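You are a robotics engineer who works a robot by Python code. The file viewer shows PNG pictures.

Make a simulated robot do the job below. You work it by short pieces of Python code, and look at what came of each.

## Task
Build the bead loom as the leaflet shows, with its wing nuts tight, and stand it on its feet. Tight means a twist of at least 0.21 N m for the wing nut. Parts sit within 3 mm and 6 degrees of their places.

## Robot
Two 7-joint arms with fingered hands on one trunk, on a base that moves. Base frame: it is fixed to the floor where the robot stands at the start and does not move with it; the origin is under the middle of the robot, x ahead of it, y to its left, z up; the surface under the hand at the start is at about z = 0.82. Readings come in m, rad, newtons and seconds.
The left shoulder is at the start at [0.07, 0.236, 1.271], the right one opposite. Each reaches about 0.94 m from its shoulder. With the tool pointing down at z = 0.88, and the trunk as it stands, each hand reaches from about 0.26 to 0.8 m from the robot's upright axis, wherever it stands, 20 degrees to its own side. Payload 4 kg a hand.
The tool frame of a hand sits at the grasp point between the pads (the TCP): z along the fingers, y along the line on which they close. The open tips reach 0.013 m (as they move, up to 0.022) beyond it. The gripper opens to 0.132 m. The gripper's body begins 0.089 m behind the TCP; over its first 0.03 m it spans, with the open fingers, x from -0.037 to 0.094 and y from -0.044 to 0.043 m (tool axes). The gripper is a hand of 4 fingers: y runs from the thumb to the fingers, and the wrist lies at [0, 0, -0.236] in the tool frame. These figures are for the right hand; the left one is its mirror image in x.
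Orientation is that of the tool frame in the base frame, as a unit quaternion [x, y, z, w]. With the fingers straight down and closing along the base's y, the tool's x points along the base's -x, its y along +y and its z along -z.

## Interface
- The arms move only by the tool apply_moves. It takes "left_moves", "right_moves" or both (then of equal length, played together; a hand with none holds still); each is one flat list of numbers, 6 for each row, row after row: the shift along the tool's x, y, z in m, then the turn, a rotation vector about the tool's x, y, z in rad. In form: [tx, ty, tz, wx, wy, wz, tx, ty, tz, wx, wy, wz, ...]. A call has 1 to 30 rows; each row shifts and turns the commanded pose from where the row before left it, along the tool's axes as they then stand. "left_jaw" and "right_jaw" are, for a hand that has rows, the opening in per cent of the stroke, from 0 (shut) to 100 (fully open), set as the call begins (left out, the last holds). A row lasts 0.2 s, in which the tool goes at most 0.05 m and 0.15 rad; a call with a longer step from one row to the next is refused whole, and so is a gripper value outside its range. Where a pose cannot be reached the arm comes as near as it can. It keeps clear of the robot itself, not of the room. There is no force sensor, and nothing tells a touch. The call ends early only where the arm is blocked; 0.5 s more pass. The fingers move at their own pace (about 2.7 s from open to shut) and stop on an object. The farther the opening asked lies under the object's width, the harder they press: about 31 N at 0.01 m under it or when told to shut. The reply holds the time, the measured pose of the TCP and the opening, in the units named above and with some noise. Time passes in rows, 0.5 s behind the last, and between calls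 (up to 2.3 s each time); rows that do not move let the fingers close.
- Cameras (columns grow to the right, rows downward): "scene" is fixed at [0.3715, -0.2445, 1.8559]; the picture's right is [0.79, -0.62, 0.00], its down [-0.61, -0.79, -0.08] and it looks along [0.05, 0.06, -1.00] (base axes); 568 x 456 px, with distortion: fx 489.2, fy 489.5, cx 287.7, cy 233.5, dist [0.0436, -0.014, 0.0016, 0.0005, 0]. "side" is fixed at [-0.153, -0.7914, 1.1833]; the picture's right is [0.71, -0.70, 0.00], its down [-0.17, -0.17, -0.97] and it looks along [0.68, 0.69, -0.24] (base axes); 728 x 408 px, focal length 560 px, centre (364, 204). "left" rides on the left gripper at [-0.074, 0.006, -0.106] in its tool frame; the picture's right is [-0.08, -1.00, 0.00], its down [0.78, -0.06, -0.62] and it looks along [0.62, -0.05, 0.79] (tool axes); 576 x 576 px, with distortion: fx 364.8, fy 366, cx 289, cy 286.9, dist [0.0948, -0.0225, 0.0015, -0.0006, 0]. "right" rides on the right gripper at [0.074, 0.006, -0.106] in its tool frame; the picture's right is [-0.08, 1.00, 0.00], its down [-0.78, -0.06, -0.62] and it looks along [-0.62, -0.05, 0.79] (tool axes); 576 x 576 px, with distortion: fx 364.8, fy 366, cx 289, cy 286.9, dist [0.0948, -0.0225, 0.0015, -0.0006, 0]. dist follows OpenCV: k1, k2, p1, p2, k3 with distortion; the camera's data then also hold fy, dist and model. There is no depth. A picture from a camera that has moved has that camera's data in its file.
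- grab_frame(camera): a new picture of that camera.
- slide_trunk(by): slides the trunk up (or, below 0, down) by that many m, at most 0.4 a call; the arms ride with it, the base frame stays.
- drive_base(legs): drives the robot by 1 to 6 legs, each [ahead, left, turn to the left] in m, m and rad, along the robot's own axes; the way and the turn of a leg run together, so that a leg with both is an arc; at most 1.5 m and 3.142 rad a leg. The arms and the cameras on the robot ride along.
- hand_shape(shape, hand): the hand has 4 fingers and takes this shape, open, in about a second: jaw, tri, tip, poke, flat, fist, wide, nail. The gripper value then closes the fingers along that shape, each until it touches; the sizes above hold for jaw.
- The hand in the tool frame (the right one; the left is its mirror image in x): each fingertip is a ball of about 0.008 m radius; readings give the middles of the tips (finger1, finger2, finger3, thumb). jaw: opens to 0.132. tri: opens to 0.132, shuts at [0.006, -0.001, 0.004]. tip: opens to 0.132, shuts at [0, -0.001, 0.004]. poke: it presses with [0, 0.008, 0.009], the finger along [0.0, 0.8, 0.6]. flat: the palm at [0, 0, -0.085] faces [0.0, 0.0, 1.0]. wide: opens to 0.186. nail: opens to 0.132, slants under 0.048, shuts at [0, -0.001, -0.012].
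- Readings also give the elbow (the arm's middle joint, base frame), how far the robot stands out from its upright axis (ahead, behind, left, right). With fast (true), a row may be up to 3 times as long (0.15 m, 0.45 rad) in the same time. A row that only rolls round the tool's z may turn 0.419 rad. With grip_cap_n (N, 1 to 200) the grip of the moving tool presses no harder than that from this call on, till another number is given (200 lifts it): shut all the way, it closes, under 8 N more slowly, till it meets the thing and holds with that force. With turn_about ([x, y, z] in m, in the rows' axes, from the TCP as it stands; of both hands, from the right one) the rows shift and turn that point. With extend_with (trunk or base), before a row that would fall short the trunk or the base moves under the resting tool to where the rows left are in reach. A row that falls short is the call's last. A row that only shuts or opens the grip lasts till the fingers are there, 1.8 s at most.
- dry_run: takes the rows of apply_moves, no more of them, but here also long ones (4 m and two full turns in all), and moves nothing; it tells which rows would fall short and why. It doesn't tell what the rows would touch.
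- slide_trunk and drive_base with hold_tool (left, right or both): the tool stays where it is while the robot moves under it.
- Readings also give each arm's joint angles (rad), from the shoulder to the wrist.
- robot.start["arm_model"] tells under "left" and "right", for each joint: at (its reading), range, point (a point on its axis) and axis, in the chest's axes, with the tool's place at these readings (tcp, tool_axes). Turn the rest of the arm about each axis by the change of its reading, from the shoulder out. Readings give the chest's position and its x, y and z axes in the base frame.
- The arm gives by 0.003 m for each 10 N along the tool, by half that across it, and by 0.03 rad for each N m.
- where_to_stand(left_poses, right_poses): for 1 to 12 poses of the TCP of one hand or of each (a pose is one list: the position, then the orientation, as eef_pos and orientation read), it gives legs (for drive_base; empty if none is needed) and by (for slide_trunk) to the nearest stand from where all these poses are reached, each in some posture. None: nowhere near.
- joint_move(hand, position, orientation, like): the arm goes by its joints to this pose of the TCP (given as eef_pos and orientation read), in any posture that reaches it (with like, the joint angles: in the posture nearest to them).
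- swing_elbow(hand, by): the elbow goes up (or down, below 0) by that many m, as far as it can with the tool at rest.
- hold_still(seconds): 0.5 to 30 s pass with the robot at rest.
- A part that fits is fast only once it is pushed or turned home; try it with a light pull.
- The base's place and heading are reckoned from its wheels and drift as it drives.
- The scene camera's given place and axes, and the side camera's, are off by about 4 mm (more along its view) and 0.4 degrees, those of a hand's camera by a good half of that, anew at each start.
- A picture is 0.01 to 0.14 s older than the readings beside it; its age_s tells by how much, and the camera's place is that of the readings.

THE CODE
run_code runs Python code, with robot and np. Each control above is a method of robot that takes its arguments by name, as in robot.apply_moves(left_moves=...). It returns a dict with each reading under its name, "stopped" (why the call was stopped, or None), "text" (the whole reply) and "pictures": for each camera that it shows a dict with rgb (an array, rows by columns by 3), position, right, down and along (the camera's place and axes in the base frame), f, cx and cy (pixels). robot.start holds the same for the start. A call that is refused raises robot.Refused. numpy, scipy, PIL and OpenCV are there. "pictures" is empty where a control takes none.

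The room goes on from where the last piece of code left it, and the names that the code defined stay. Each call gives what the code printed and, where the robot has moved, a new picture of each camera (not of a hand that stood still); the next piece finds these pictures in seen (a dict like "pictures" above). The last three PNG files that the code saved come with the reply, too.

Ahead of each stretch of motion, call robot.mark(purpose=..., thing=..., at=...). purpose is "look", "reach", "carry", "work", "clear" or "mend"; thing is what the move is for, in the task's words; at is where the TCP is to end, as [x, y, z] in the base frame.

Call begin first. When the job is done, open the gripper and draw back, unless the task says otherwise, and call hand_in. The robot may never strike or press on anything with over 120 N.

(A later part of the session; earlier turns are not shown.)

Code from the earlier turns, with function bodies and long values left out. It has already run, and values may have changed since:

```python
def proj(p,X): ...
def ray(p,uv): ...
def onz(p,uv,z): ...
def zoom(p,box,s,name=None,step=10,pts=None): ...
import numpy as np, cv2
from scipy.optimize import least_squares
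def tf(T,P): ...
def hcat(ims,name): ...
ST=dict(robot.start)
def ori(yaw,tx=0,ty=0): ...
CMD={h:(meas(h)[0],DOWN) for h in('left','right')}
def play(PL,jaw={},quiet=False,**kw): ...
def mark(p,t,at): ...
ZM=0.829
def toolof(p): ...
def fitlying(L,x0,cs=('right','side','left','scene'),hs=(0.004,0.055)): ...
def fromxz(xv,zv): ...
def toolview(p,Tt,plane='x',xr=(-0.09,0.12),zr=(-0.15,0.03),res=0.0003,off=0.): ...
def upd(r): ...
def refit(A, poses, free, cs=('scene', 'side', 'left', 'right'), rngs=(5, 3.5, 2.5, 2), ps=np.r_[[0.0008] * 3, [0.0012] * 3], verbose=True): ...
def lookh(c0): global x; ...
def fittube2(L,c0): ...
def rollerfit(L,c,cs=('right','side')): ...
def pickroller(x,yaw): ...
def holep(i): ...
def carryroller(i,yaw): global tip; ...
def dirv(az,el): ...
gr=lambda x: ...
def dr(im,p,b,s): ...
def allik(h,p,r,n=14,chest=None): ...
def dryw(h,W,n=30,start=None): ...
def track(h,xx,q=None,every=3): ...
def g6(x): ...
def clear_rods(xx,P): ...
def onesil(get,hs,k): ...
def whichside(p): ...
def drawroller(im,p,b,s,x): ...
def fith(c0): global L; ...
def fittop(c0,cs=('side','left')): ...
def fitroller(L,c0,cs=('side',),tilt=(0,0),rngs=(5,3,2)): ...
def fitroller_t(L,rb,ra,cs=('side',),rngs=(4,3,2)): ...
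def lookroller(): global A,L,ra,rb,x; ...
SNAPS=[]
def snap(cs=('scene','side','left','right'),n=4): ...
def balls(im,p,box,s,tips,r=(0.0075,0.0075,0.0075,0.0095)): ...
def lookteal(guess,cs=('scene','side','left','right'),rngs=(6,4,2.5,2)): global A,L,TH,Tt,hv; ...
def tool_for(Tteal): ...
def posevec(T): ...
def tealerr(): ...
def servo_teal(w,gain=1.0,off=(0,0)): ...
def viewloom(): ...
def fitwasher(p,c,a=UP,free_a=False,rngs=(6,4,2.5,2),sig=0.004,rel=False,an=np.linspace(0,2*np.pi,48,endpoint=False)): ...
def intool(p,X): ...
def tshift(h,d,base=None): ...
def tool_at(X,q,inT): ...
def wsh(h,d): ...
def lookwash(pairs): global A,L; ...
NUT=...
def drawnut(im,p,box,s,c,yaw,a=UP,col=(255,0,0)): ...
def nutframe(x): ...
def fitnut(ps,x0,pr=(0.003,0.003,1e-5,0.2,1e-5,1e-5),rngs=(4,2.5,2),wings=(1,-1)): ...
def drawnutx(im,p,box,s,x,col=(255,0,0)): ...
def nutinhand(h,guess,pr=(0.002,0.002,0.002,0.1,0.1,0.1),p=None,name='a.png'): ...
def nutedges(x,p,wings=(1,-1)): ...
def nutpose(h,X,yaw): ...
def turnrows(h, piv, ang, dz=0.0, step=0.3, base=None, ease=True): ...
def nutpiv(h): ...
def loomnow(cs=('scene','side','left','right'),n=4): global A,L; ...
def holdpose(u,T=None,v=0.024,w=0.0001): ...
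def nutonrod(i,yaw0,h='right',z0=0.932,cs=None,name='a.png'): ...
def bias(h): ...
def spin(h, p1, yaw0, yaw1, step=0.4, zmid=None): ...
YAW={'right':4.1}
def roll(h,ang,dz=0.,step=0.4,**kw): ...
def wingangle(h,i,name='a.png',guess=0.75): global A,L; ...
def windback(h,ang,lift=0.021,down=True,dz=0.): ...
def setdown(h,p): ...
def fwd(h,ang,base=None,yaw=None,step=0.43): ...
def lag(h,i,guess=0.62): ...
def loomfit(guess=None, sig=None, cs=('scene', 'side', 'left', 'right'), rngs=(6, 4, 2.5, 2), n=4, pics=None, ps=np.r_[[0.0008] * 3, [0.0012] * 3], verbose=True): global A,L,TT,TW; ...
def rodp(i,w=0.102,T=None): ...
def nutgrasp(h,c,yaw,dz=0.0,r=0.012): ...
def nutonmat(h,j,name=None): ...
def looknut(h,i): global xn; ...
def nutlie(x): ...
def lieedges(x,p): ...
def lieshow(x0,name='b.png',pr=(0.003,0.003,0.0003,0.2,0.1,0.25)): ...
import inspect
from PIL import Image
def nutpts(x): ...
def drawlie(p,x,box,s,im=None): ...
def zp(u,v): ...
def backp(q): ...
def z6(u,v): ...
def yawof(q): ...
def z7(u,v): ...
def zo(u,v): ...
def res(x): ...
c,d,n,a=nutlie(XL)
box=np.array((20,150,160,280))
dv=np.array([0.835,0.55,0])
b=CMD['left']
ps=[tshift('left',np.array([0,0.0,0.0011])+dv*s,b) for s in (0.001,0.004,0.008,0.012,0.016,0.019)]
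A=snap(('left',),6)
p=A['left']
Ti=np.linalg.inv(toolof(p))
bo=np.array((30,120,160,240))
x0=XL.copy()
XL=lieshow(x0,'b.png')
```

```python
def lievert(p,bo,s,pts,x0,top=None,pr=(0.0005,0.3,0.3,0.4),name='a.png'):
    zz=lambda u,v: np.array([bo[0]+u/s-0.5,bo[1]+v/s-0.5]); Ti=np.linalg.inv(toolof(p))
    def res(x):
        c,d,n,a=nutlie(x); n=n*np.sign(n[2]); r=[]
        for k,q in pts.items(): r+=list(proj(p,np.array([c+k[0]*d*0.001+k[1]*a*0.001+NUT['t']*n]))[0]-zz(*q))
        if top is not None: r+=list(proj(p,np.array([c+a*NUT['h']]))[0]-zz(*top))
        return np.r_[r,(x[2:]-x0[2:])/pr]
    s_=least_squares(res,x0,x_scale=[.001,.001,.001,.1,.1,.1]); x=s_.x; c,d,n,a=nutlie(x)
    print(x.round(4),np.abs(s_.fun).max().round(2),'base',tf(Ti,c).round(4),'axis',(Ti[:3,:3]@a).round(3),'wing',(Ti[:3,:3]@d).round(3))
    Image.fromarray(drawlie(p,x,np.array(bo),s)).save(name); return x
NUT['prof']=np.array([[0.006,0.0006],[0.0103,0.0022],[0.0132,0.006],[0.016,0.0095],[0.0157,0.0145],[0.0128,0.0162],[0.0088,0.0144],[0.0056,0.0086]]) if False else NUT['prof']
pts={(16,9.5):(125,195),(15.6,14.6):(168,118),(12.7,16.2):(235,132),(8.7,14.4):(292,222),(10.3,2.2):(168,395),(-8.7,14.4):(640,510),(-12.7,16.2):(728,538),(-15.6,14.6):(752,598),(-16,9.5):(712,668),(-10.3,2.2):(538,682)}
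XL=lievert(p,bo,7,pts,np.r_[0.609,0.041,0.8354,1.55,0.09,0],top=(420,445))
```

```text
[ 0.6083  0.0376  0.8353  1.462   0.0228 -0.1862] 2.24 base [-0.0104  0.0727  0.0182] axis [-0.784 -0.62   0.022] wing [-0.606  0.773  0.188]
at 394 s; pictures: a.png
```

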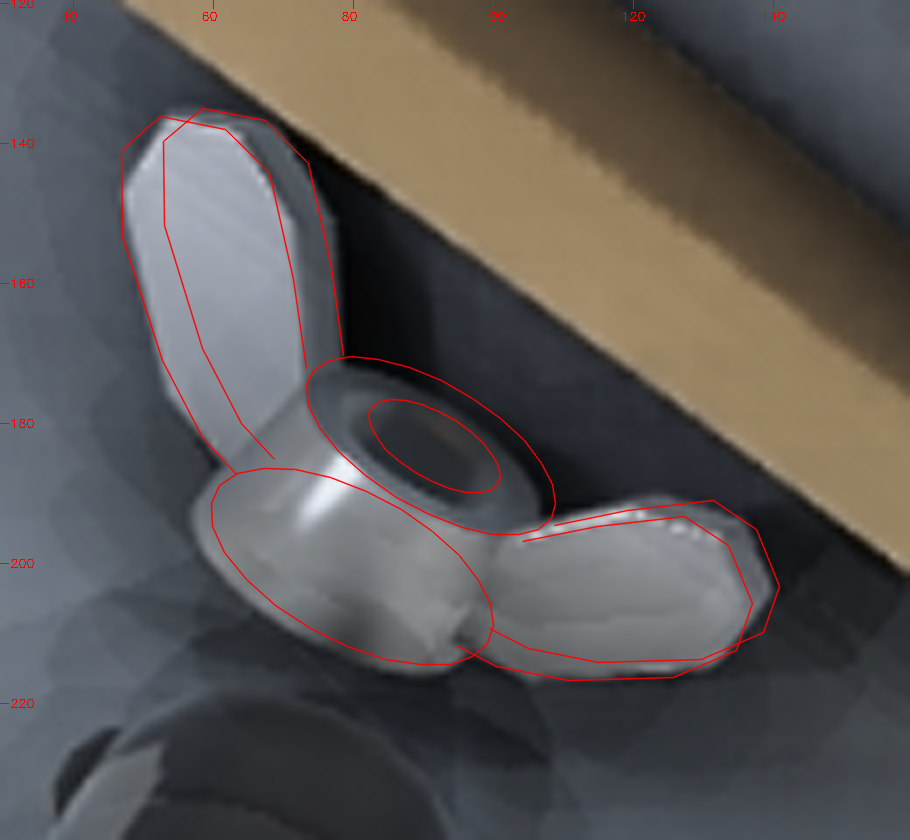

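```python
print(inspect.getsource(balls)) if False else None
bo2=np.array((25,205,110,275)); im=zoom(p,bo2,12,None,10)
T=toolof(p)
def sil(p,c,r,n=60):
    o=p['position']; d=c-o; D=np.linalg.norm(d); d/=D; e1=np.cross(d,[0,0,1.]); e1/=np.linalg.norm(e1); e2=np.cross(d,e1)
    rr=r*np.sqrt(1-(r/D)**2); cc=c-d*r*r/D; an=np.linspace(0,2*np.pi,n)
    return cc+rr*(np.outer(np.cos(an),e1)+np.outer(np.sin(an),e2))
for cc,r,col in (([0.0003,0.0741,0.0053],0.0075,(255,0,0)),):
    q=((proj(p,sil(p,tf(T,cc),r))-bo2[:2]+0.5)*12).astype(np.int32); cv2.polylines(im,[q],True,col,1,cv2.LINE_AA)
Image.fromarray(im).save('a.png')
```

```text
at 394 s; pictures: a.png
```

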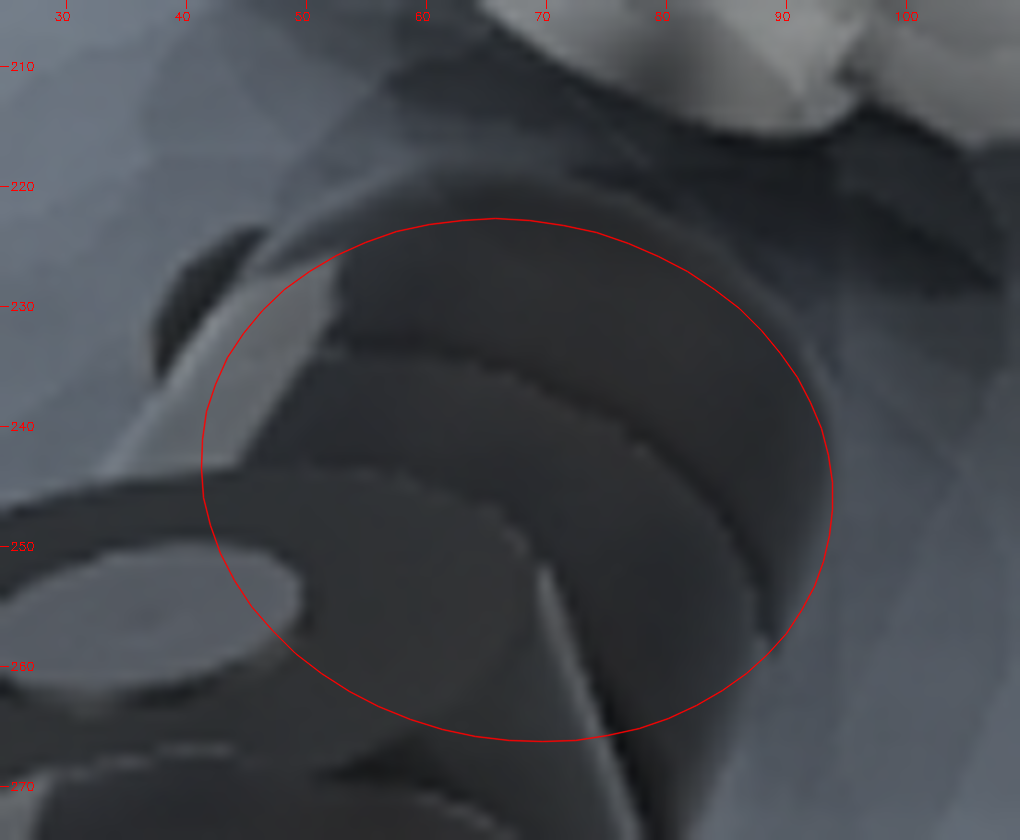

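```python
b=CMD['left']
ps=[tshift('left',v,b) for v in ([0,0,-0.004],[-0.007,-0.002,-0.006],[-0.0128,-0.0038,-0.006])]
mark('mend','wing nut',ps[-1][0])
play({'left':ps})
A=snap(('left',),6); p=A['left']; Ti=np.linalg.inv(toolof(p)); c,d,n,a=nutlie(XL); print(toolof(p)[:3,3],tf(Ti,c).round(4),ST['left_fingertips'])
bo=np.array((30,150,160,270)); hcat([zoom(p,bo,7,None,20),drawlie(p,XL,bo,7)],'a.png')
```

```text
t 394.6 rows 3
left pos [0.6711 0.0816 0.8593] err mm [-1.2  2.3  0.9] rot err mrad [-0.8  2.7 -3.2] open 0.1307 j [ 1.62 -0.02 -2.25  0.79 -1.08  0.49 -0.09]
[0.6717 0.0793 0.8595] [0.0018 0.0759 0.0242] [[-0.0229, 0.1021, -0.0115], [0.0003, 0.0741, 0.0053], [0.0234, 0.096, -0.0059], [0.0, -0.0755, 0.0024]]
at 395 s; pictures: scene, left, side, a.png
```

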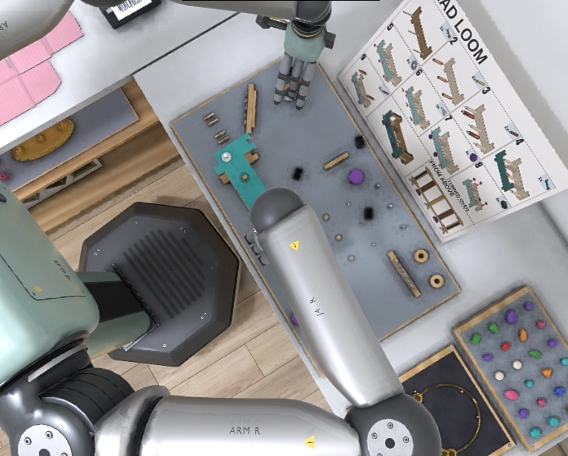

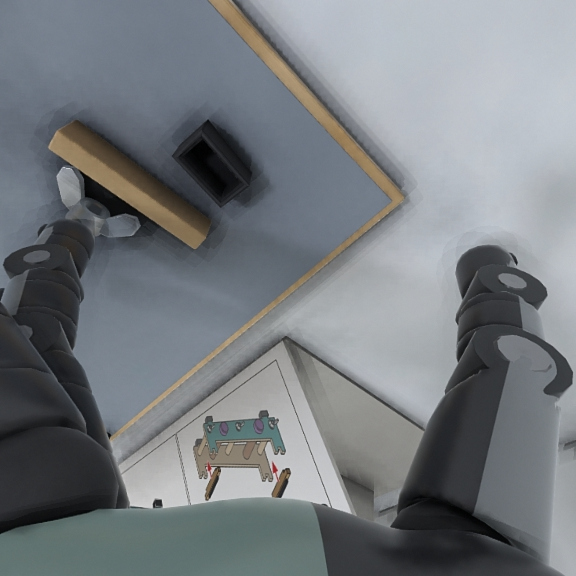

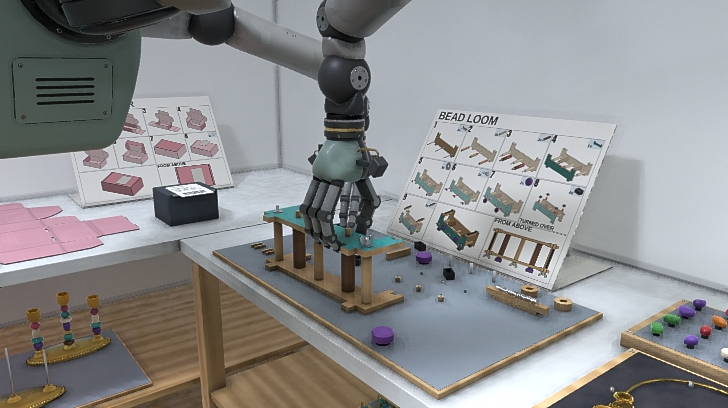

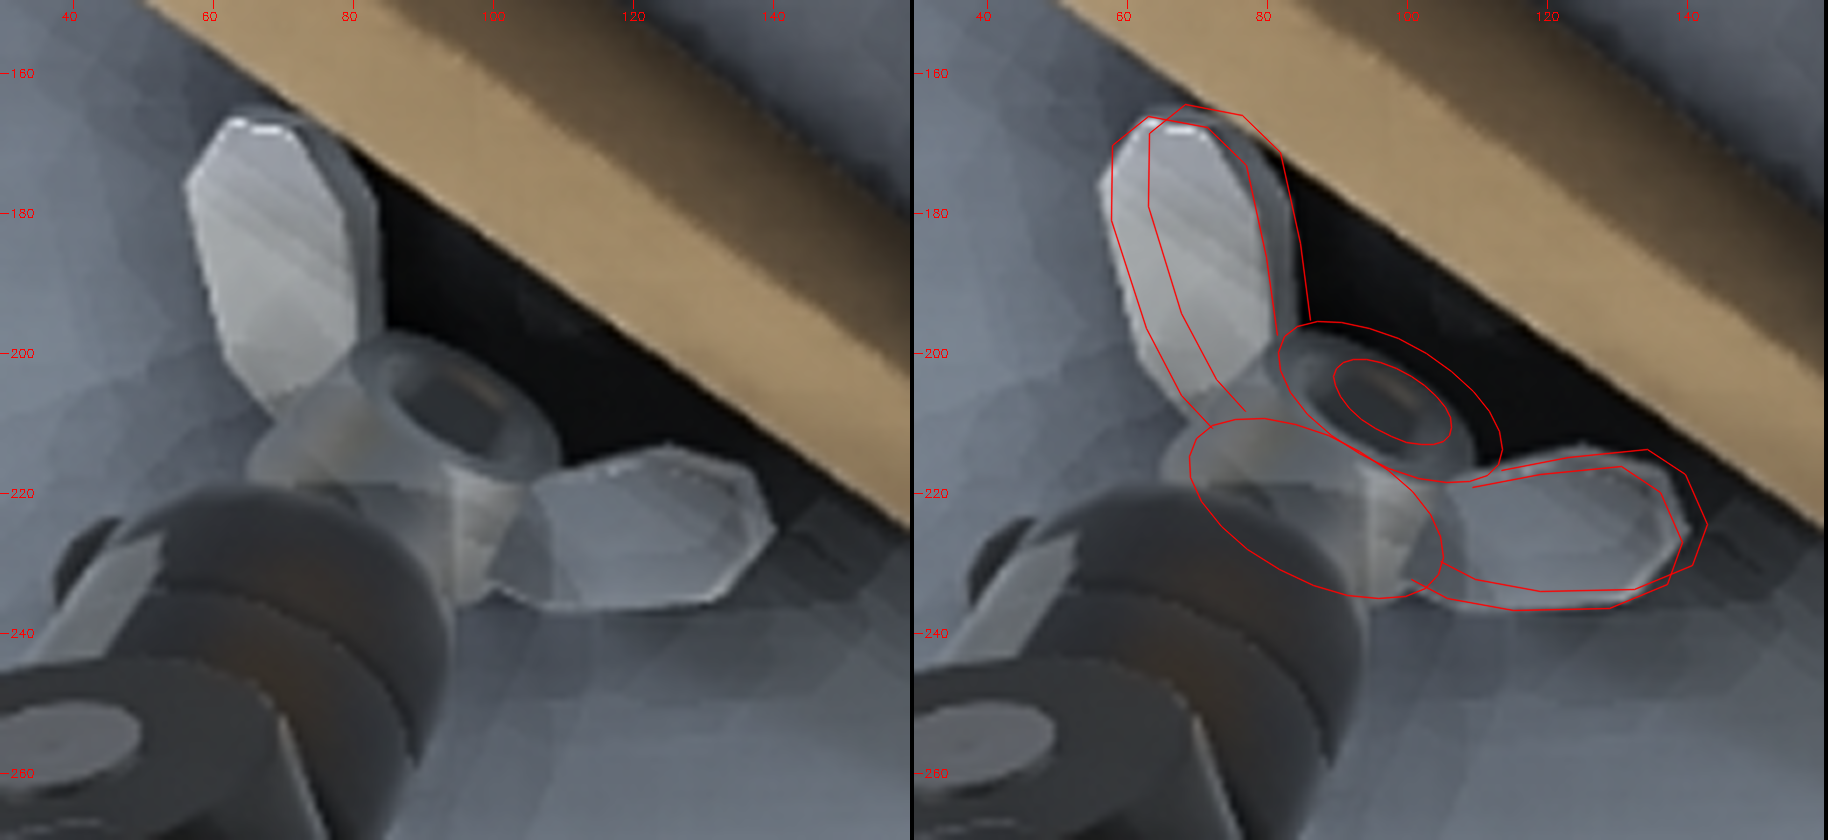

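```python
def snapat(t,c='left'): return [s for s in SNAPS if abs(s[0]-t)<0.25 and c in s[1]][-1][1][c]
def topin(p,px,zt):
    T=toolof(p); r=ray(p,np.array(px,float)); o=tf(np.linalg.inv(T),p['position']); rt=T[:3,:3].T@r; return o+rt*(zt-o[2])/rt[2]
cases={'ok':(snapat(375.8),(20+462/7-.5,160+395/7-.5),(-0.986,-0.148)),'fail':(snapat(392.1),(20+408/6-.5,150+412/6-.5),(-0.835,-0.55)),'now':(p,(30+452/7-.5,150+415/7-.5),(-0.784,-0.62))}
for k,(pp,px,ax) in cases.items():
    zt=toolof(pp)[2,3]-(ZM+0.0057); X=topin(pp,px,zt); ax=np.array(ax); lat=np.array([ax[1],-ax[0]])
    rel=np.array([0,0.0738])-X[:2]; print(k,X.round(4),'ball s %.1f lat %.1f'%((0.0087+rel@ax)*1000,rel@lat*1000),lat)
```

```text
ok [-0.0033  0.0736  0.0199] ball s 5.4 lat -0.3 [-0.148  0.986]
fail [-0.0025  0.0731  0.0197] ball s 6.2 lat -0.8 [-0.55   0.835]
now [-0.0039  0.0723  0.0248] ball s 4.7 lat -1.3 [-0.62   0.784]
at 395 s; pictures: none, as the robot has not moved
```

```python
dv=np.array([0.784,0.62,0]); lat=np.array([-0.62,0.784,0])
b=CMD['left']
ps=[tshift('left',lat*0.0016+dv*s+np.array([0,0,z]),b) for s,z in ((0,0.003),(0,0.0068),(0.003,0.0072),(0.008,0.0068),(0.013,0.0068),(0.018,0.0072))]
mark('mend','wing nut',ps[-1][0])
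play({'left':ps})
A=snap(('left',))
zoom(A['left'],(10,130,170,280),6,'a.png')
print(toolof(A['left'])[:3,3], ST['left_fingertips'])
```

```text
t 396.2 rows 6
left pos [0.6677 0.0623 0.851 ] err mm [-1.   0.7 -0.2] rot err mrad [ 1.   1.8 -3.2] open 0.1308 j [ 1.6  -0.06 -2.25  0.76 -1.08  0.49 -0.07]
[0.6681 0.0617 0.8534] [[-0.0229, 0.1021, -0.0115], [-0.0005, 0.0744, 0.005], [0.0234, 0.096, -0.0059], [0.0, -0.0755, 0.0024]]
at 396 s; pictures: scene, left, side, a.png
```

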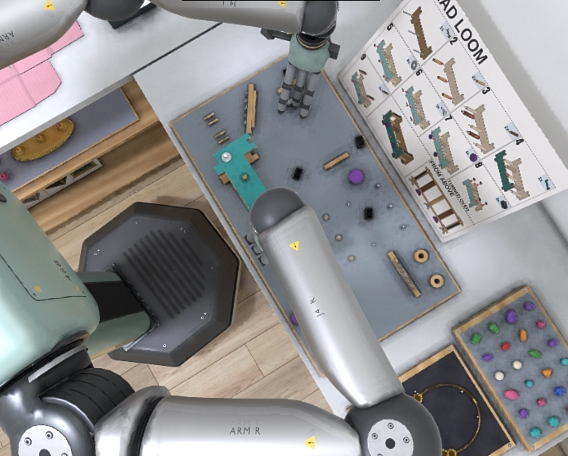

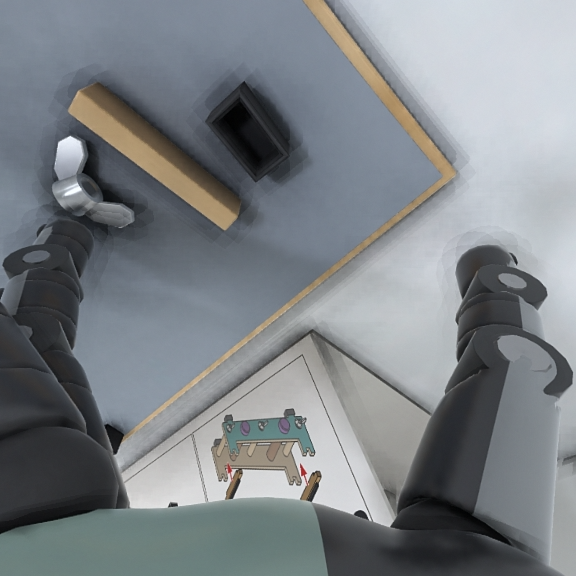

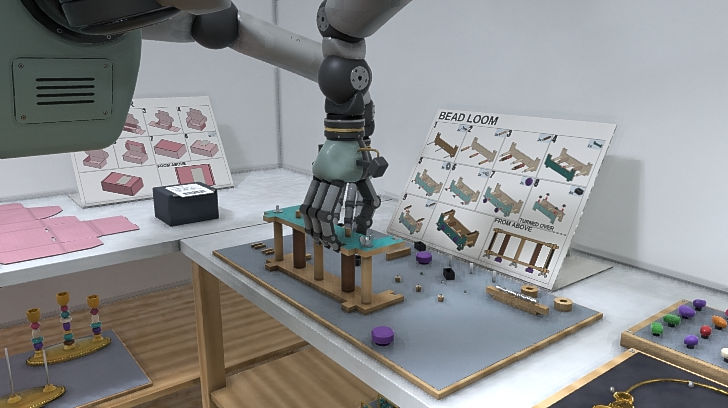

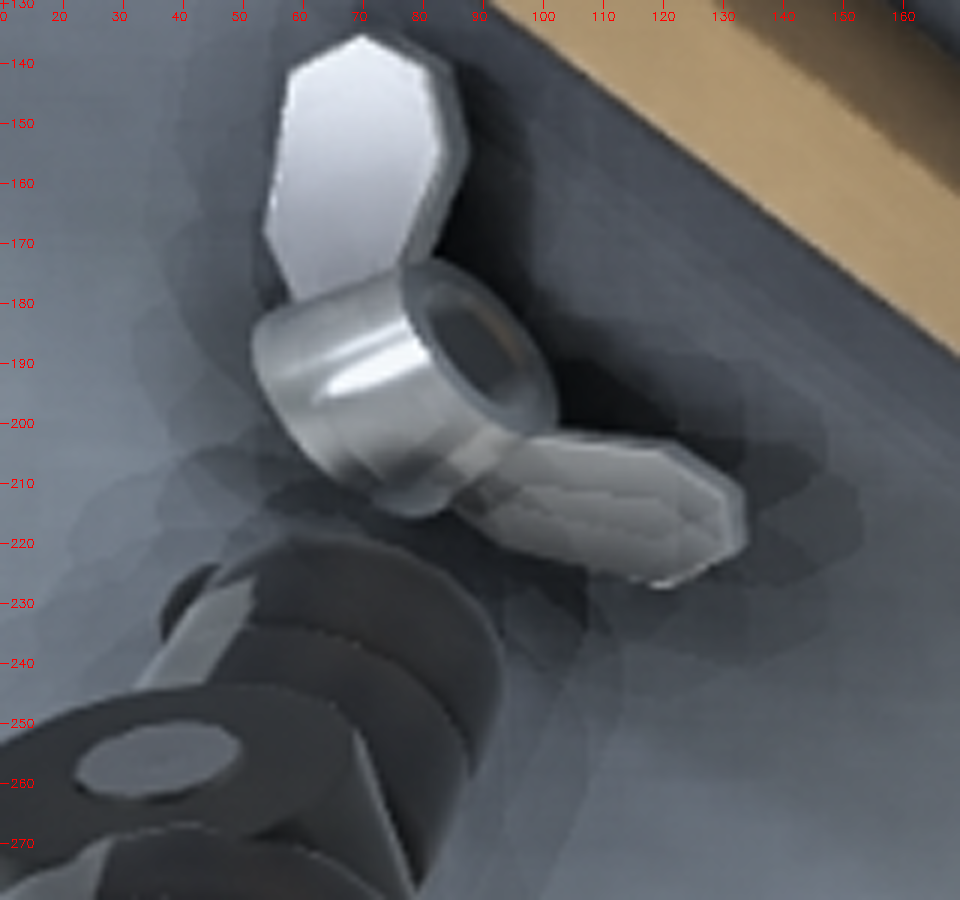

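```python
A=snap(('left',),6); p=A['left']; bo=np.array((10,130,170,280))
pts={(16,9.5):(287,72),(15.6,14.6):(362,35),(12.7,16.2):(425,68),(8.7,14.4):(440,145),(10.3,2.2):(263,232),(-8.7,14.4):(655,452),(-12.7,16.2):(725,500),(-15.6,14.6):(727,552),(-16,9.5):(663,588),(-10.3,2.2):(503,552)}
XL=lievert(p,bo,6,pts,np.r_[0.602,0.033,0.8352,1.2,0.09,0],top=(482,345))
X=onz(p,np.array([10+482/6-.5,130+345/6-.5]),ZM+0.0057); c,d,n,a=nutlie(XL); print(X-a*0.0087,c)
```

```text
[ 0.5982  0.0312  0.8354  1.1043  0.0322 -0.2252] 2.27 base [-0.0112  0.0754  0.0181] axis [-0.518 -0.855  0.032] wing [-0.829  0.511  0.225]
[0.5978 0.0307 0.835 ] [0.5982 0.0312 0.8354]
at 396 s; pictures: a.png
```

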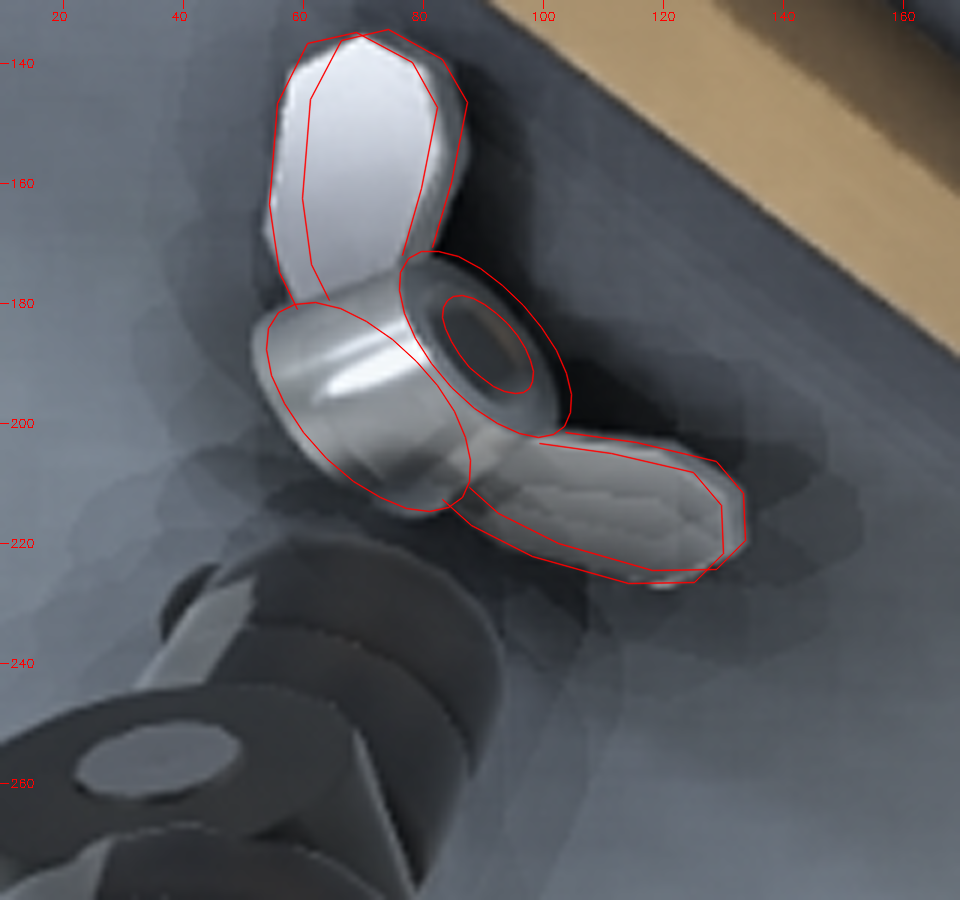

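```python
XL[:2]=[0.5978,0.0306]; c,d,n,a=nutlie(XL); ah=np.array([a[0],a[1],0]); ah/=np.linalg.norm(ah)
y1=XL[3]+np.pi/2; y0=YAW['left']; bl=np.array([-0.0009,0.0008,0.0012]); BALL=np.array([-0.0003,0.0741,0.0053])
b0=CMD['left'][0]+CMD['left'][1].apply(BALL); b1=np.r_[(c+ah*0.002)[:2],ZM+0.0201+0.005]-bl
ps=[tool_at(b0+(b1-b0)*np.array([k,k,0])+[0,0,dz],ori(y0+(y1-y0)*k),BALL) for k,dz in ((0.05,0.004),(0.25,0.008),(0.5,0.009),(0.75,0.009),(0.93,0.008),(1,b1[2]-b0[2]))]
print(b0,b1,ps[-1][0])
mark('mend','wing nut',ps[-1][0])
play({'left':ps}); YAW['left']=y1
A=snap(('left',),6); p=A['left']; Ti=np.linalg.inv(toolof(p)); print(toolof(p)[:3,3],tf(Ti,c).round(4),ST['left_fingertips'])
bo=np.array((30,150,160,280)); hcat([zoom(p,bo,7,None,20),drawlie(p,XL,bo,7)],'a.png')
```

```text
[0.6059 0.0224 0.8459] [0.5996 0.0316 0.8529] [0.6332 0.0976 0.8582]
t 397.9 rows 6
left pos [0.6343 0.1003 0.8589] err mm [1.1 2.7 0.7] rot err mrad [-0.5 -1.9 -1.7] open 0.1308 j [ 1.6   0.18 -2.01  1.08 -1.19  0.22  0.47]
[0.632  0.0992 0.8585] [0.0004 0.0767 0.023 ] [[-0.0229, 0.1021, -0.0115], [-0.0005, 0.0744, 0.005], [0.0234, 0.096, -0.0059], [0.0, -0.0755, 0.0024]]
at 398 s; pictures: scene, left, side, a.png
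```

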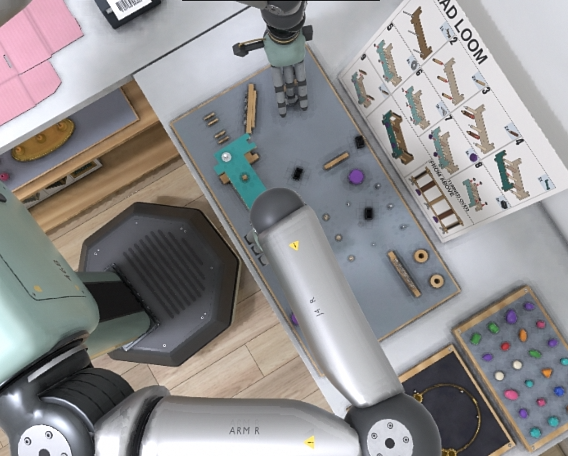

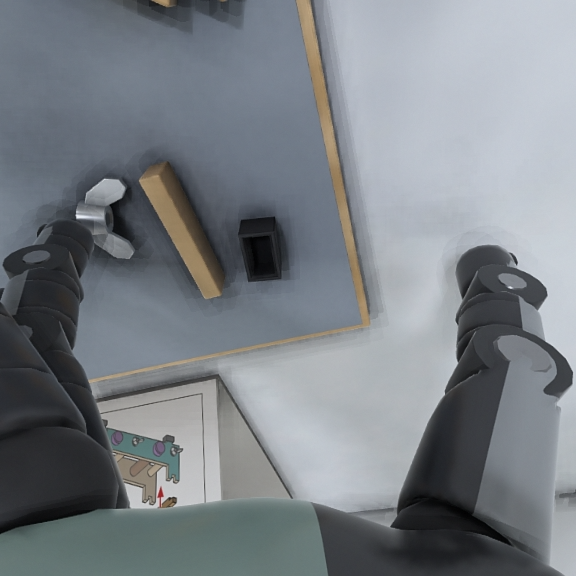

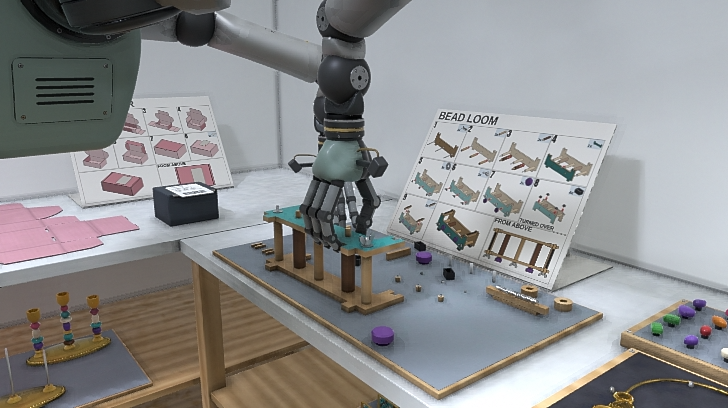

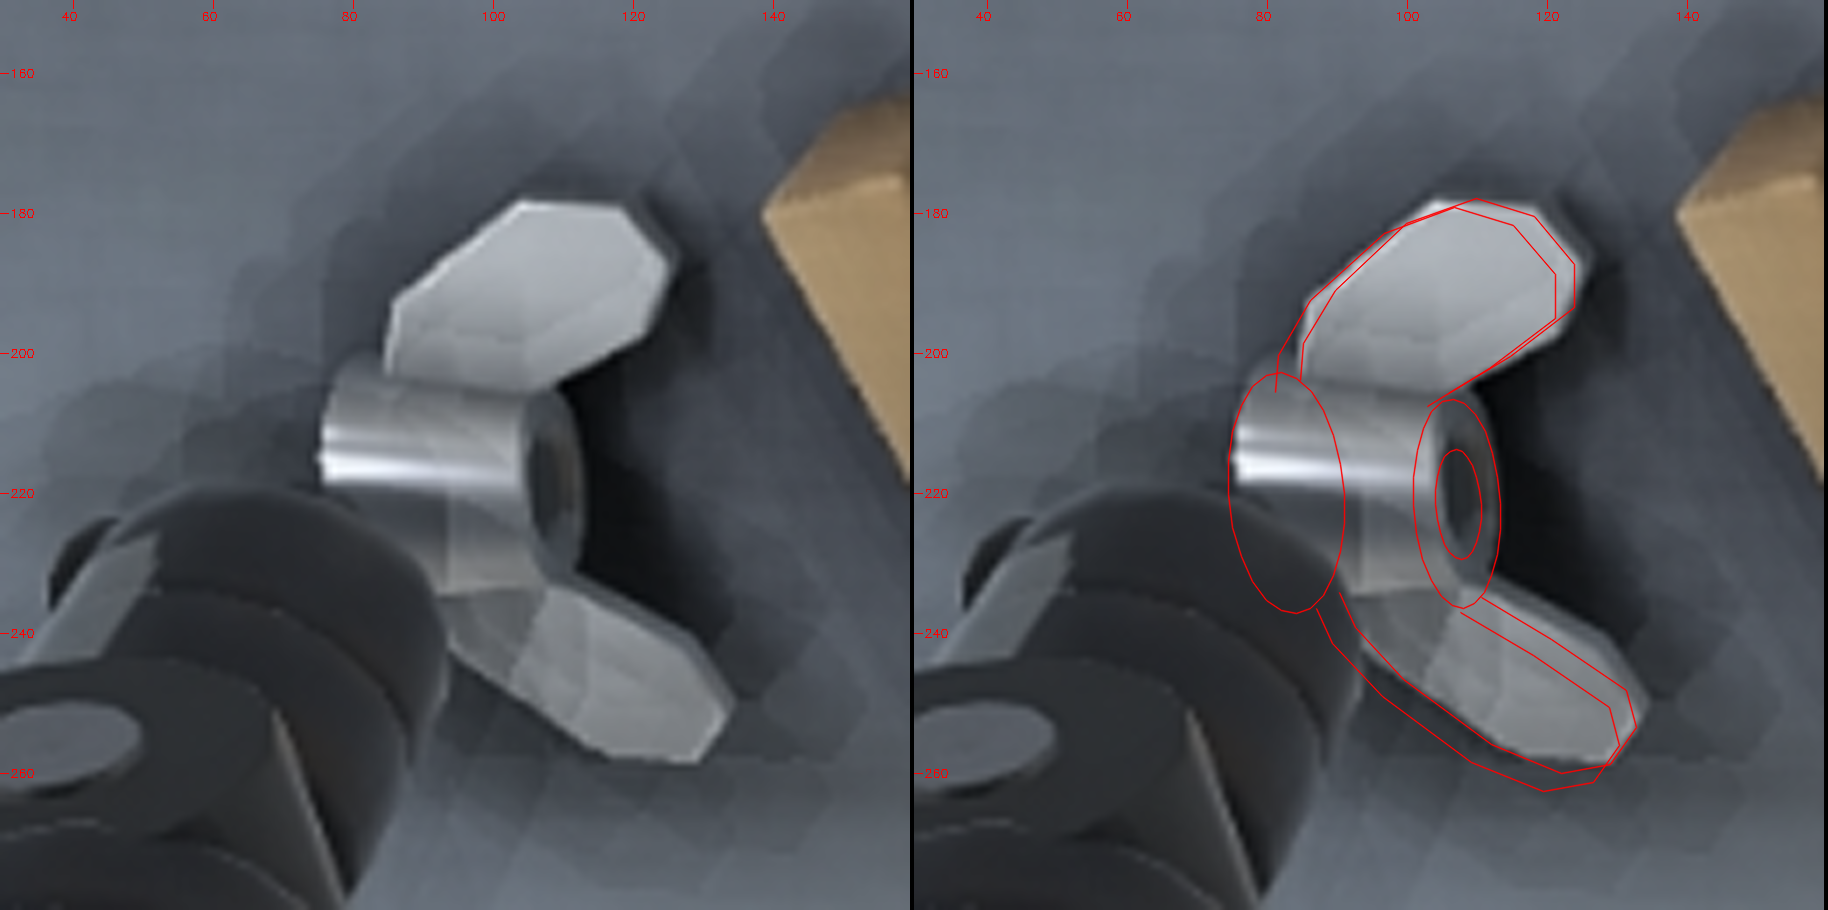

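```python
pts={(16,9.5):(520,200),(15.6,14.6):(622,205),(12.7,16.2):(670,270),(8.7,14.4):(640,340),(10.3,2.2):(393,300),(-8.7,14.4):(675,647),(-12.7,16.2):(727,715),(-15.6,14.6):(697,764),(-16,9.5):(590,757),(-10.3,2.2):(452,652)}
XLn=lievert(p,bo,7,pts,XL,top=(553,482))
X=onz(p,np.array([30+553/7-.5,150+482/7-.5]),ZM+0.0057); print(tf(Ti,X))
```

```text
[ 0.5968  0.032   0.8352  1.0693  0.0573 -0.1843] 1.61 base [-0.0011  0.0759  0.0232] axis [ 0.033 -0.998  0.059] wing [-0.983 -0.022  0.18 ]
[-0.0009  0.0674  0.0237]
at 398 s; pictures: a.png
```

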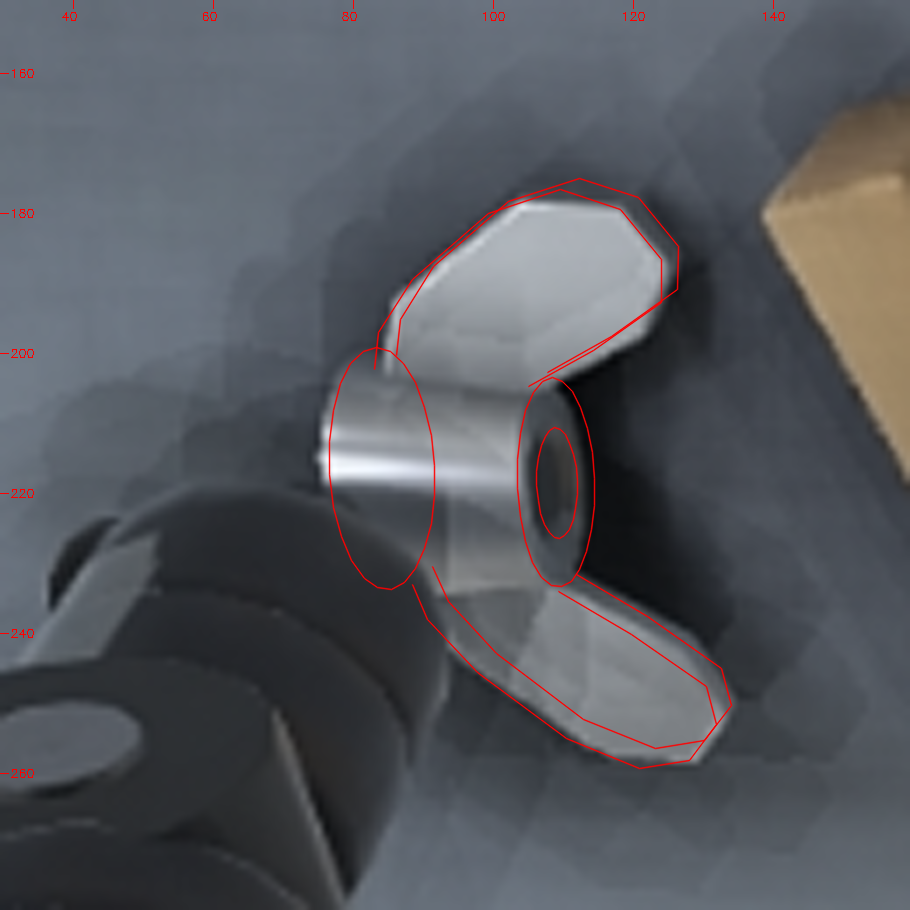

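```python
dv=np.array([-0.033,1,0]); b=CMD['left']
ps=[tshift('left',dv*s+np.array([0,0,z]),b) for s,z in ((0,0.0035),(0,0.0054),(0.004,0.0055),(0.009,0.0057),(0.013,0.0064),(0.016,0.0074))]
mark('mend','wing nut',ps[-1][0])
play({'left':ps})
A=snap(('left',))
zoom(A['left'],(20,150,180,290),6,'a.png')
print(toolof(A['left'])[:3,3], ST['left_fingertips'])
```

```text
t 399.5 rows 6
left pos [0.6245 0.0854 0.8528] err mm [-1.   1.8  2. ] rot err mrad [-6.3 -0.6 -3.6] open 0.1307 j [ 1.58  0.16 -2.    1.1  -1.19  0.2   0.5 ]
[0.625  0.0828 0.8517] [[-0.0229, 0.1021, -0.0115], [-0.0005, 0.0744, 0.005], [0.0234, 0.096, -0.0059], [0.0, -0.0755, 0.0024]]
at 400 s; pictures: scene, left, side, a.png
```

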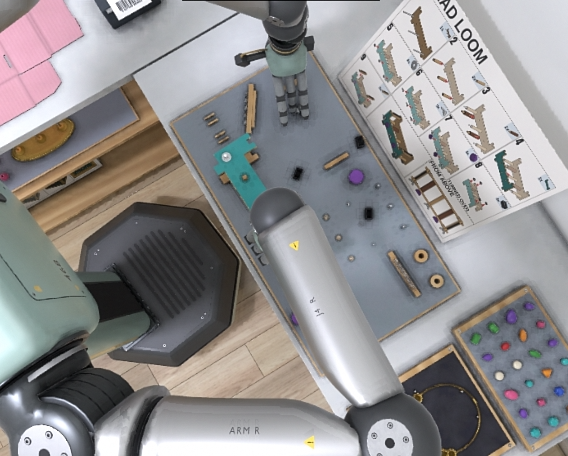

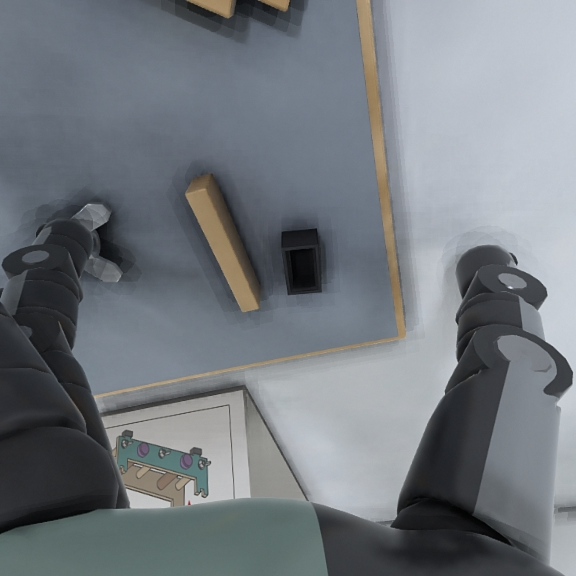

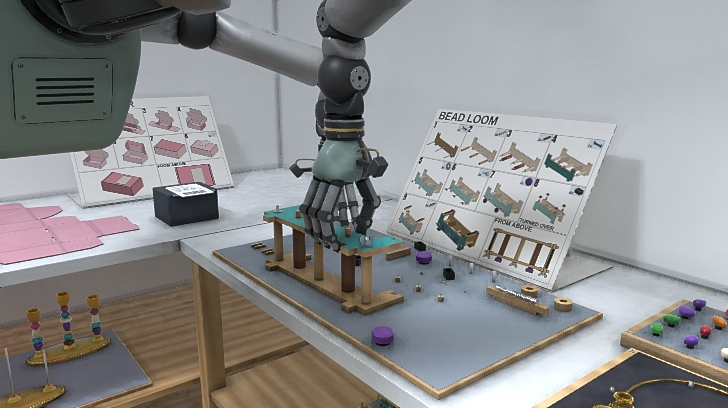

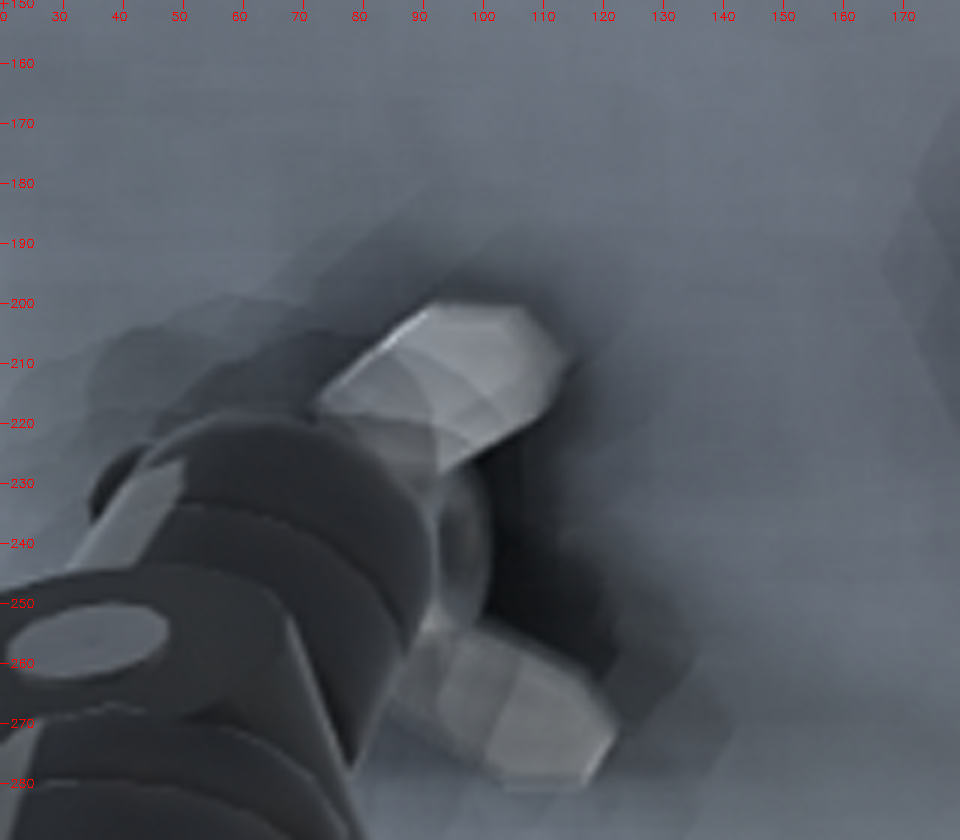

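```python
A=snap(('left',),6); p=A['left']; bo=np.array((20,150,180,290))
pts={(16,9.5):(435,303),(15.6,14.6):(522,307),(12.7,16.2):(565,368),(8.7,14.4):(538,422),(10.3,2.2):(312,405),(-8.7,14.4):(570,675),(-12.7,16.2):(615,735),(-15.6,14.6):(585,783),(-16,9.5):(500,778)}
XL=lievert(p,bo,6,pts,np.r_[0.592,0.016,0.8352,1.07,0.09,0],top=(462,548))
```

```text
[ 0.5941  0.0084  0.8351  1.0265  0.2764 -0.2568] 1.59 base [0.0062 0.0803 0.0165] axis [ 0.071 -0.959  0.273] wing [-0.97  -0.003  0.242]
at 400 s; pictures: a.png
```

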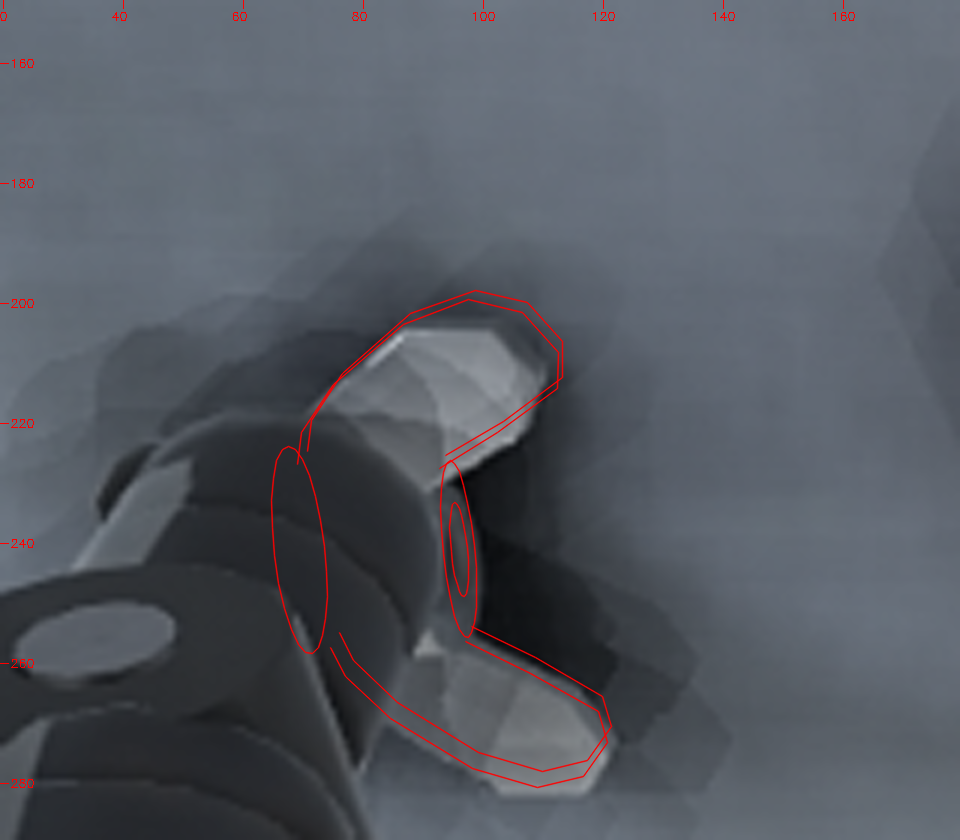

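```python
XL=np.array([0.5940,0.0075,0.8352,1.04,0.09,-0.19]); c,d,n,a=nutlie(XL); ah=np.array([a[0],a[1],0]); ah/=np.linalg.norm(ah)
y1=XL[3]+np.pi; y0=YAW['left']; bl=np.array([-0.0016,0.0018,0.0012])
b0=CMD['left'][0]+CMD['left'][1].apply(BALL); b1=np.r_[(c+ah*0.005)[:2]-bl[:2],0.8520-0.0053+0.008]
n=12; w_=np.ones(n); w_[0]=0.15; w_[1]=0.6; w_[-1]=0.5; f=np.cumsum(w_)/w_.sum()
zs=[0.006,0.012,0.015]+[0.016]*7+[0.013,b1[2]-b0[2]]
ps=[tool_at(b0+(b1-b0)*np.array([k,k,0])+[0,0,dz],ori(y0+(y1-y0)*k),BALL) for k,dz in zip(f,zs)]
print(b0,b1,ps[-1][0],(y1-y0)/w_.sum())
mark('mend','wing nut',ps[-1][0])
play({'left':ps}); YAW['left']=y1
A=snap(('left',),6); p=A['left']; Ti=np.linalg.inv(toolof(p)); print(toolof(p)[:3,3],tf(Ti,c).round(4),ST['left_fingertips'])
bo=np.array((20,140,170,280)); hcat([zoom(p,bo,6,None,20),drawlie(p,XL,bo,6)],'a.png')
```

```text
[0.5919 0.0175 0.8455] [0.5981 0.01   0.8547] [0.5344 0.0478 0.86  ] 0.14697284927947013
t 402.7 rows 12
left pos [0.5327 0.0496 0.8605] err mm [-1.7  1.8  0.5] rot err mrad [3.5 2.  2.8] open 0.1308 j [ 1.59  0.24 -1.92  1.51 -1.23  0.04  2.31]
[0.5324 0.0485 0.8623] [-0.0043  0.0739  0.027 ] [[-0.0229, 0.1021, -0.0115], [0.0001, 0.0739, 0.0052], [0.0234, 0.096, -0.0059], [0.0, -0.0755, 0.0024]]
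at 403 s; pictures: scene, left, side, a.png
```

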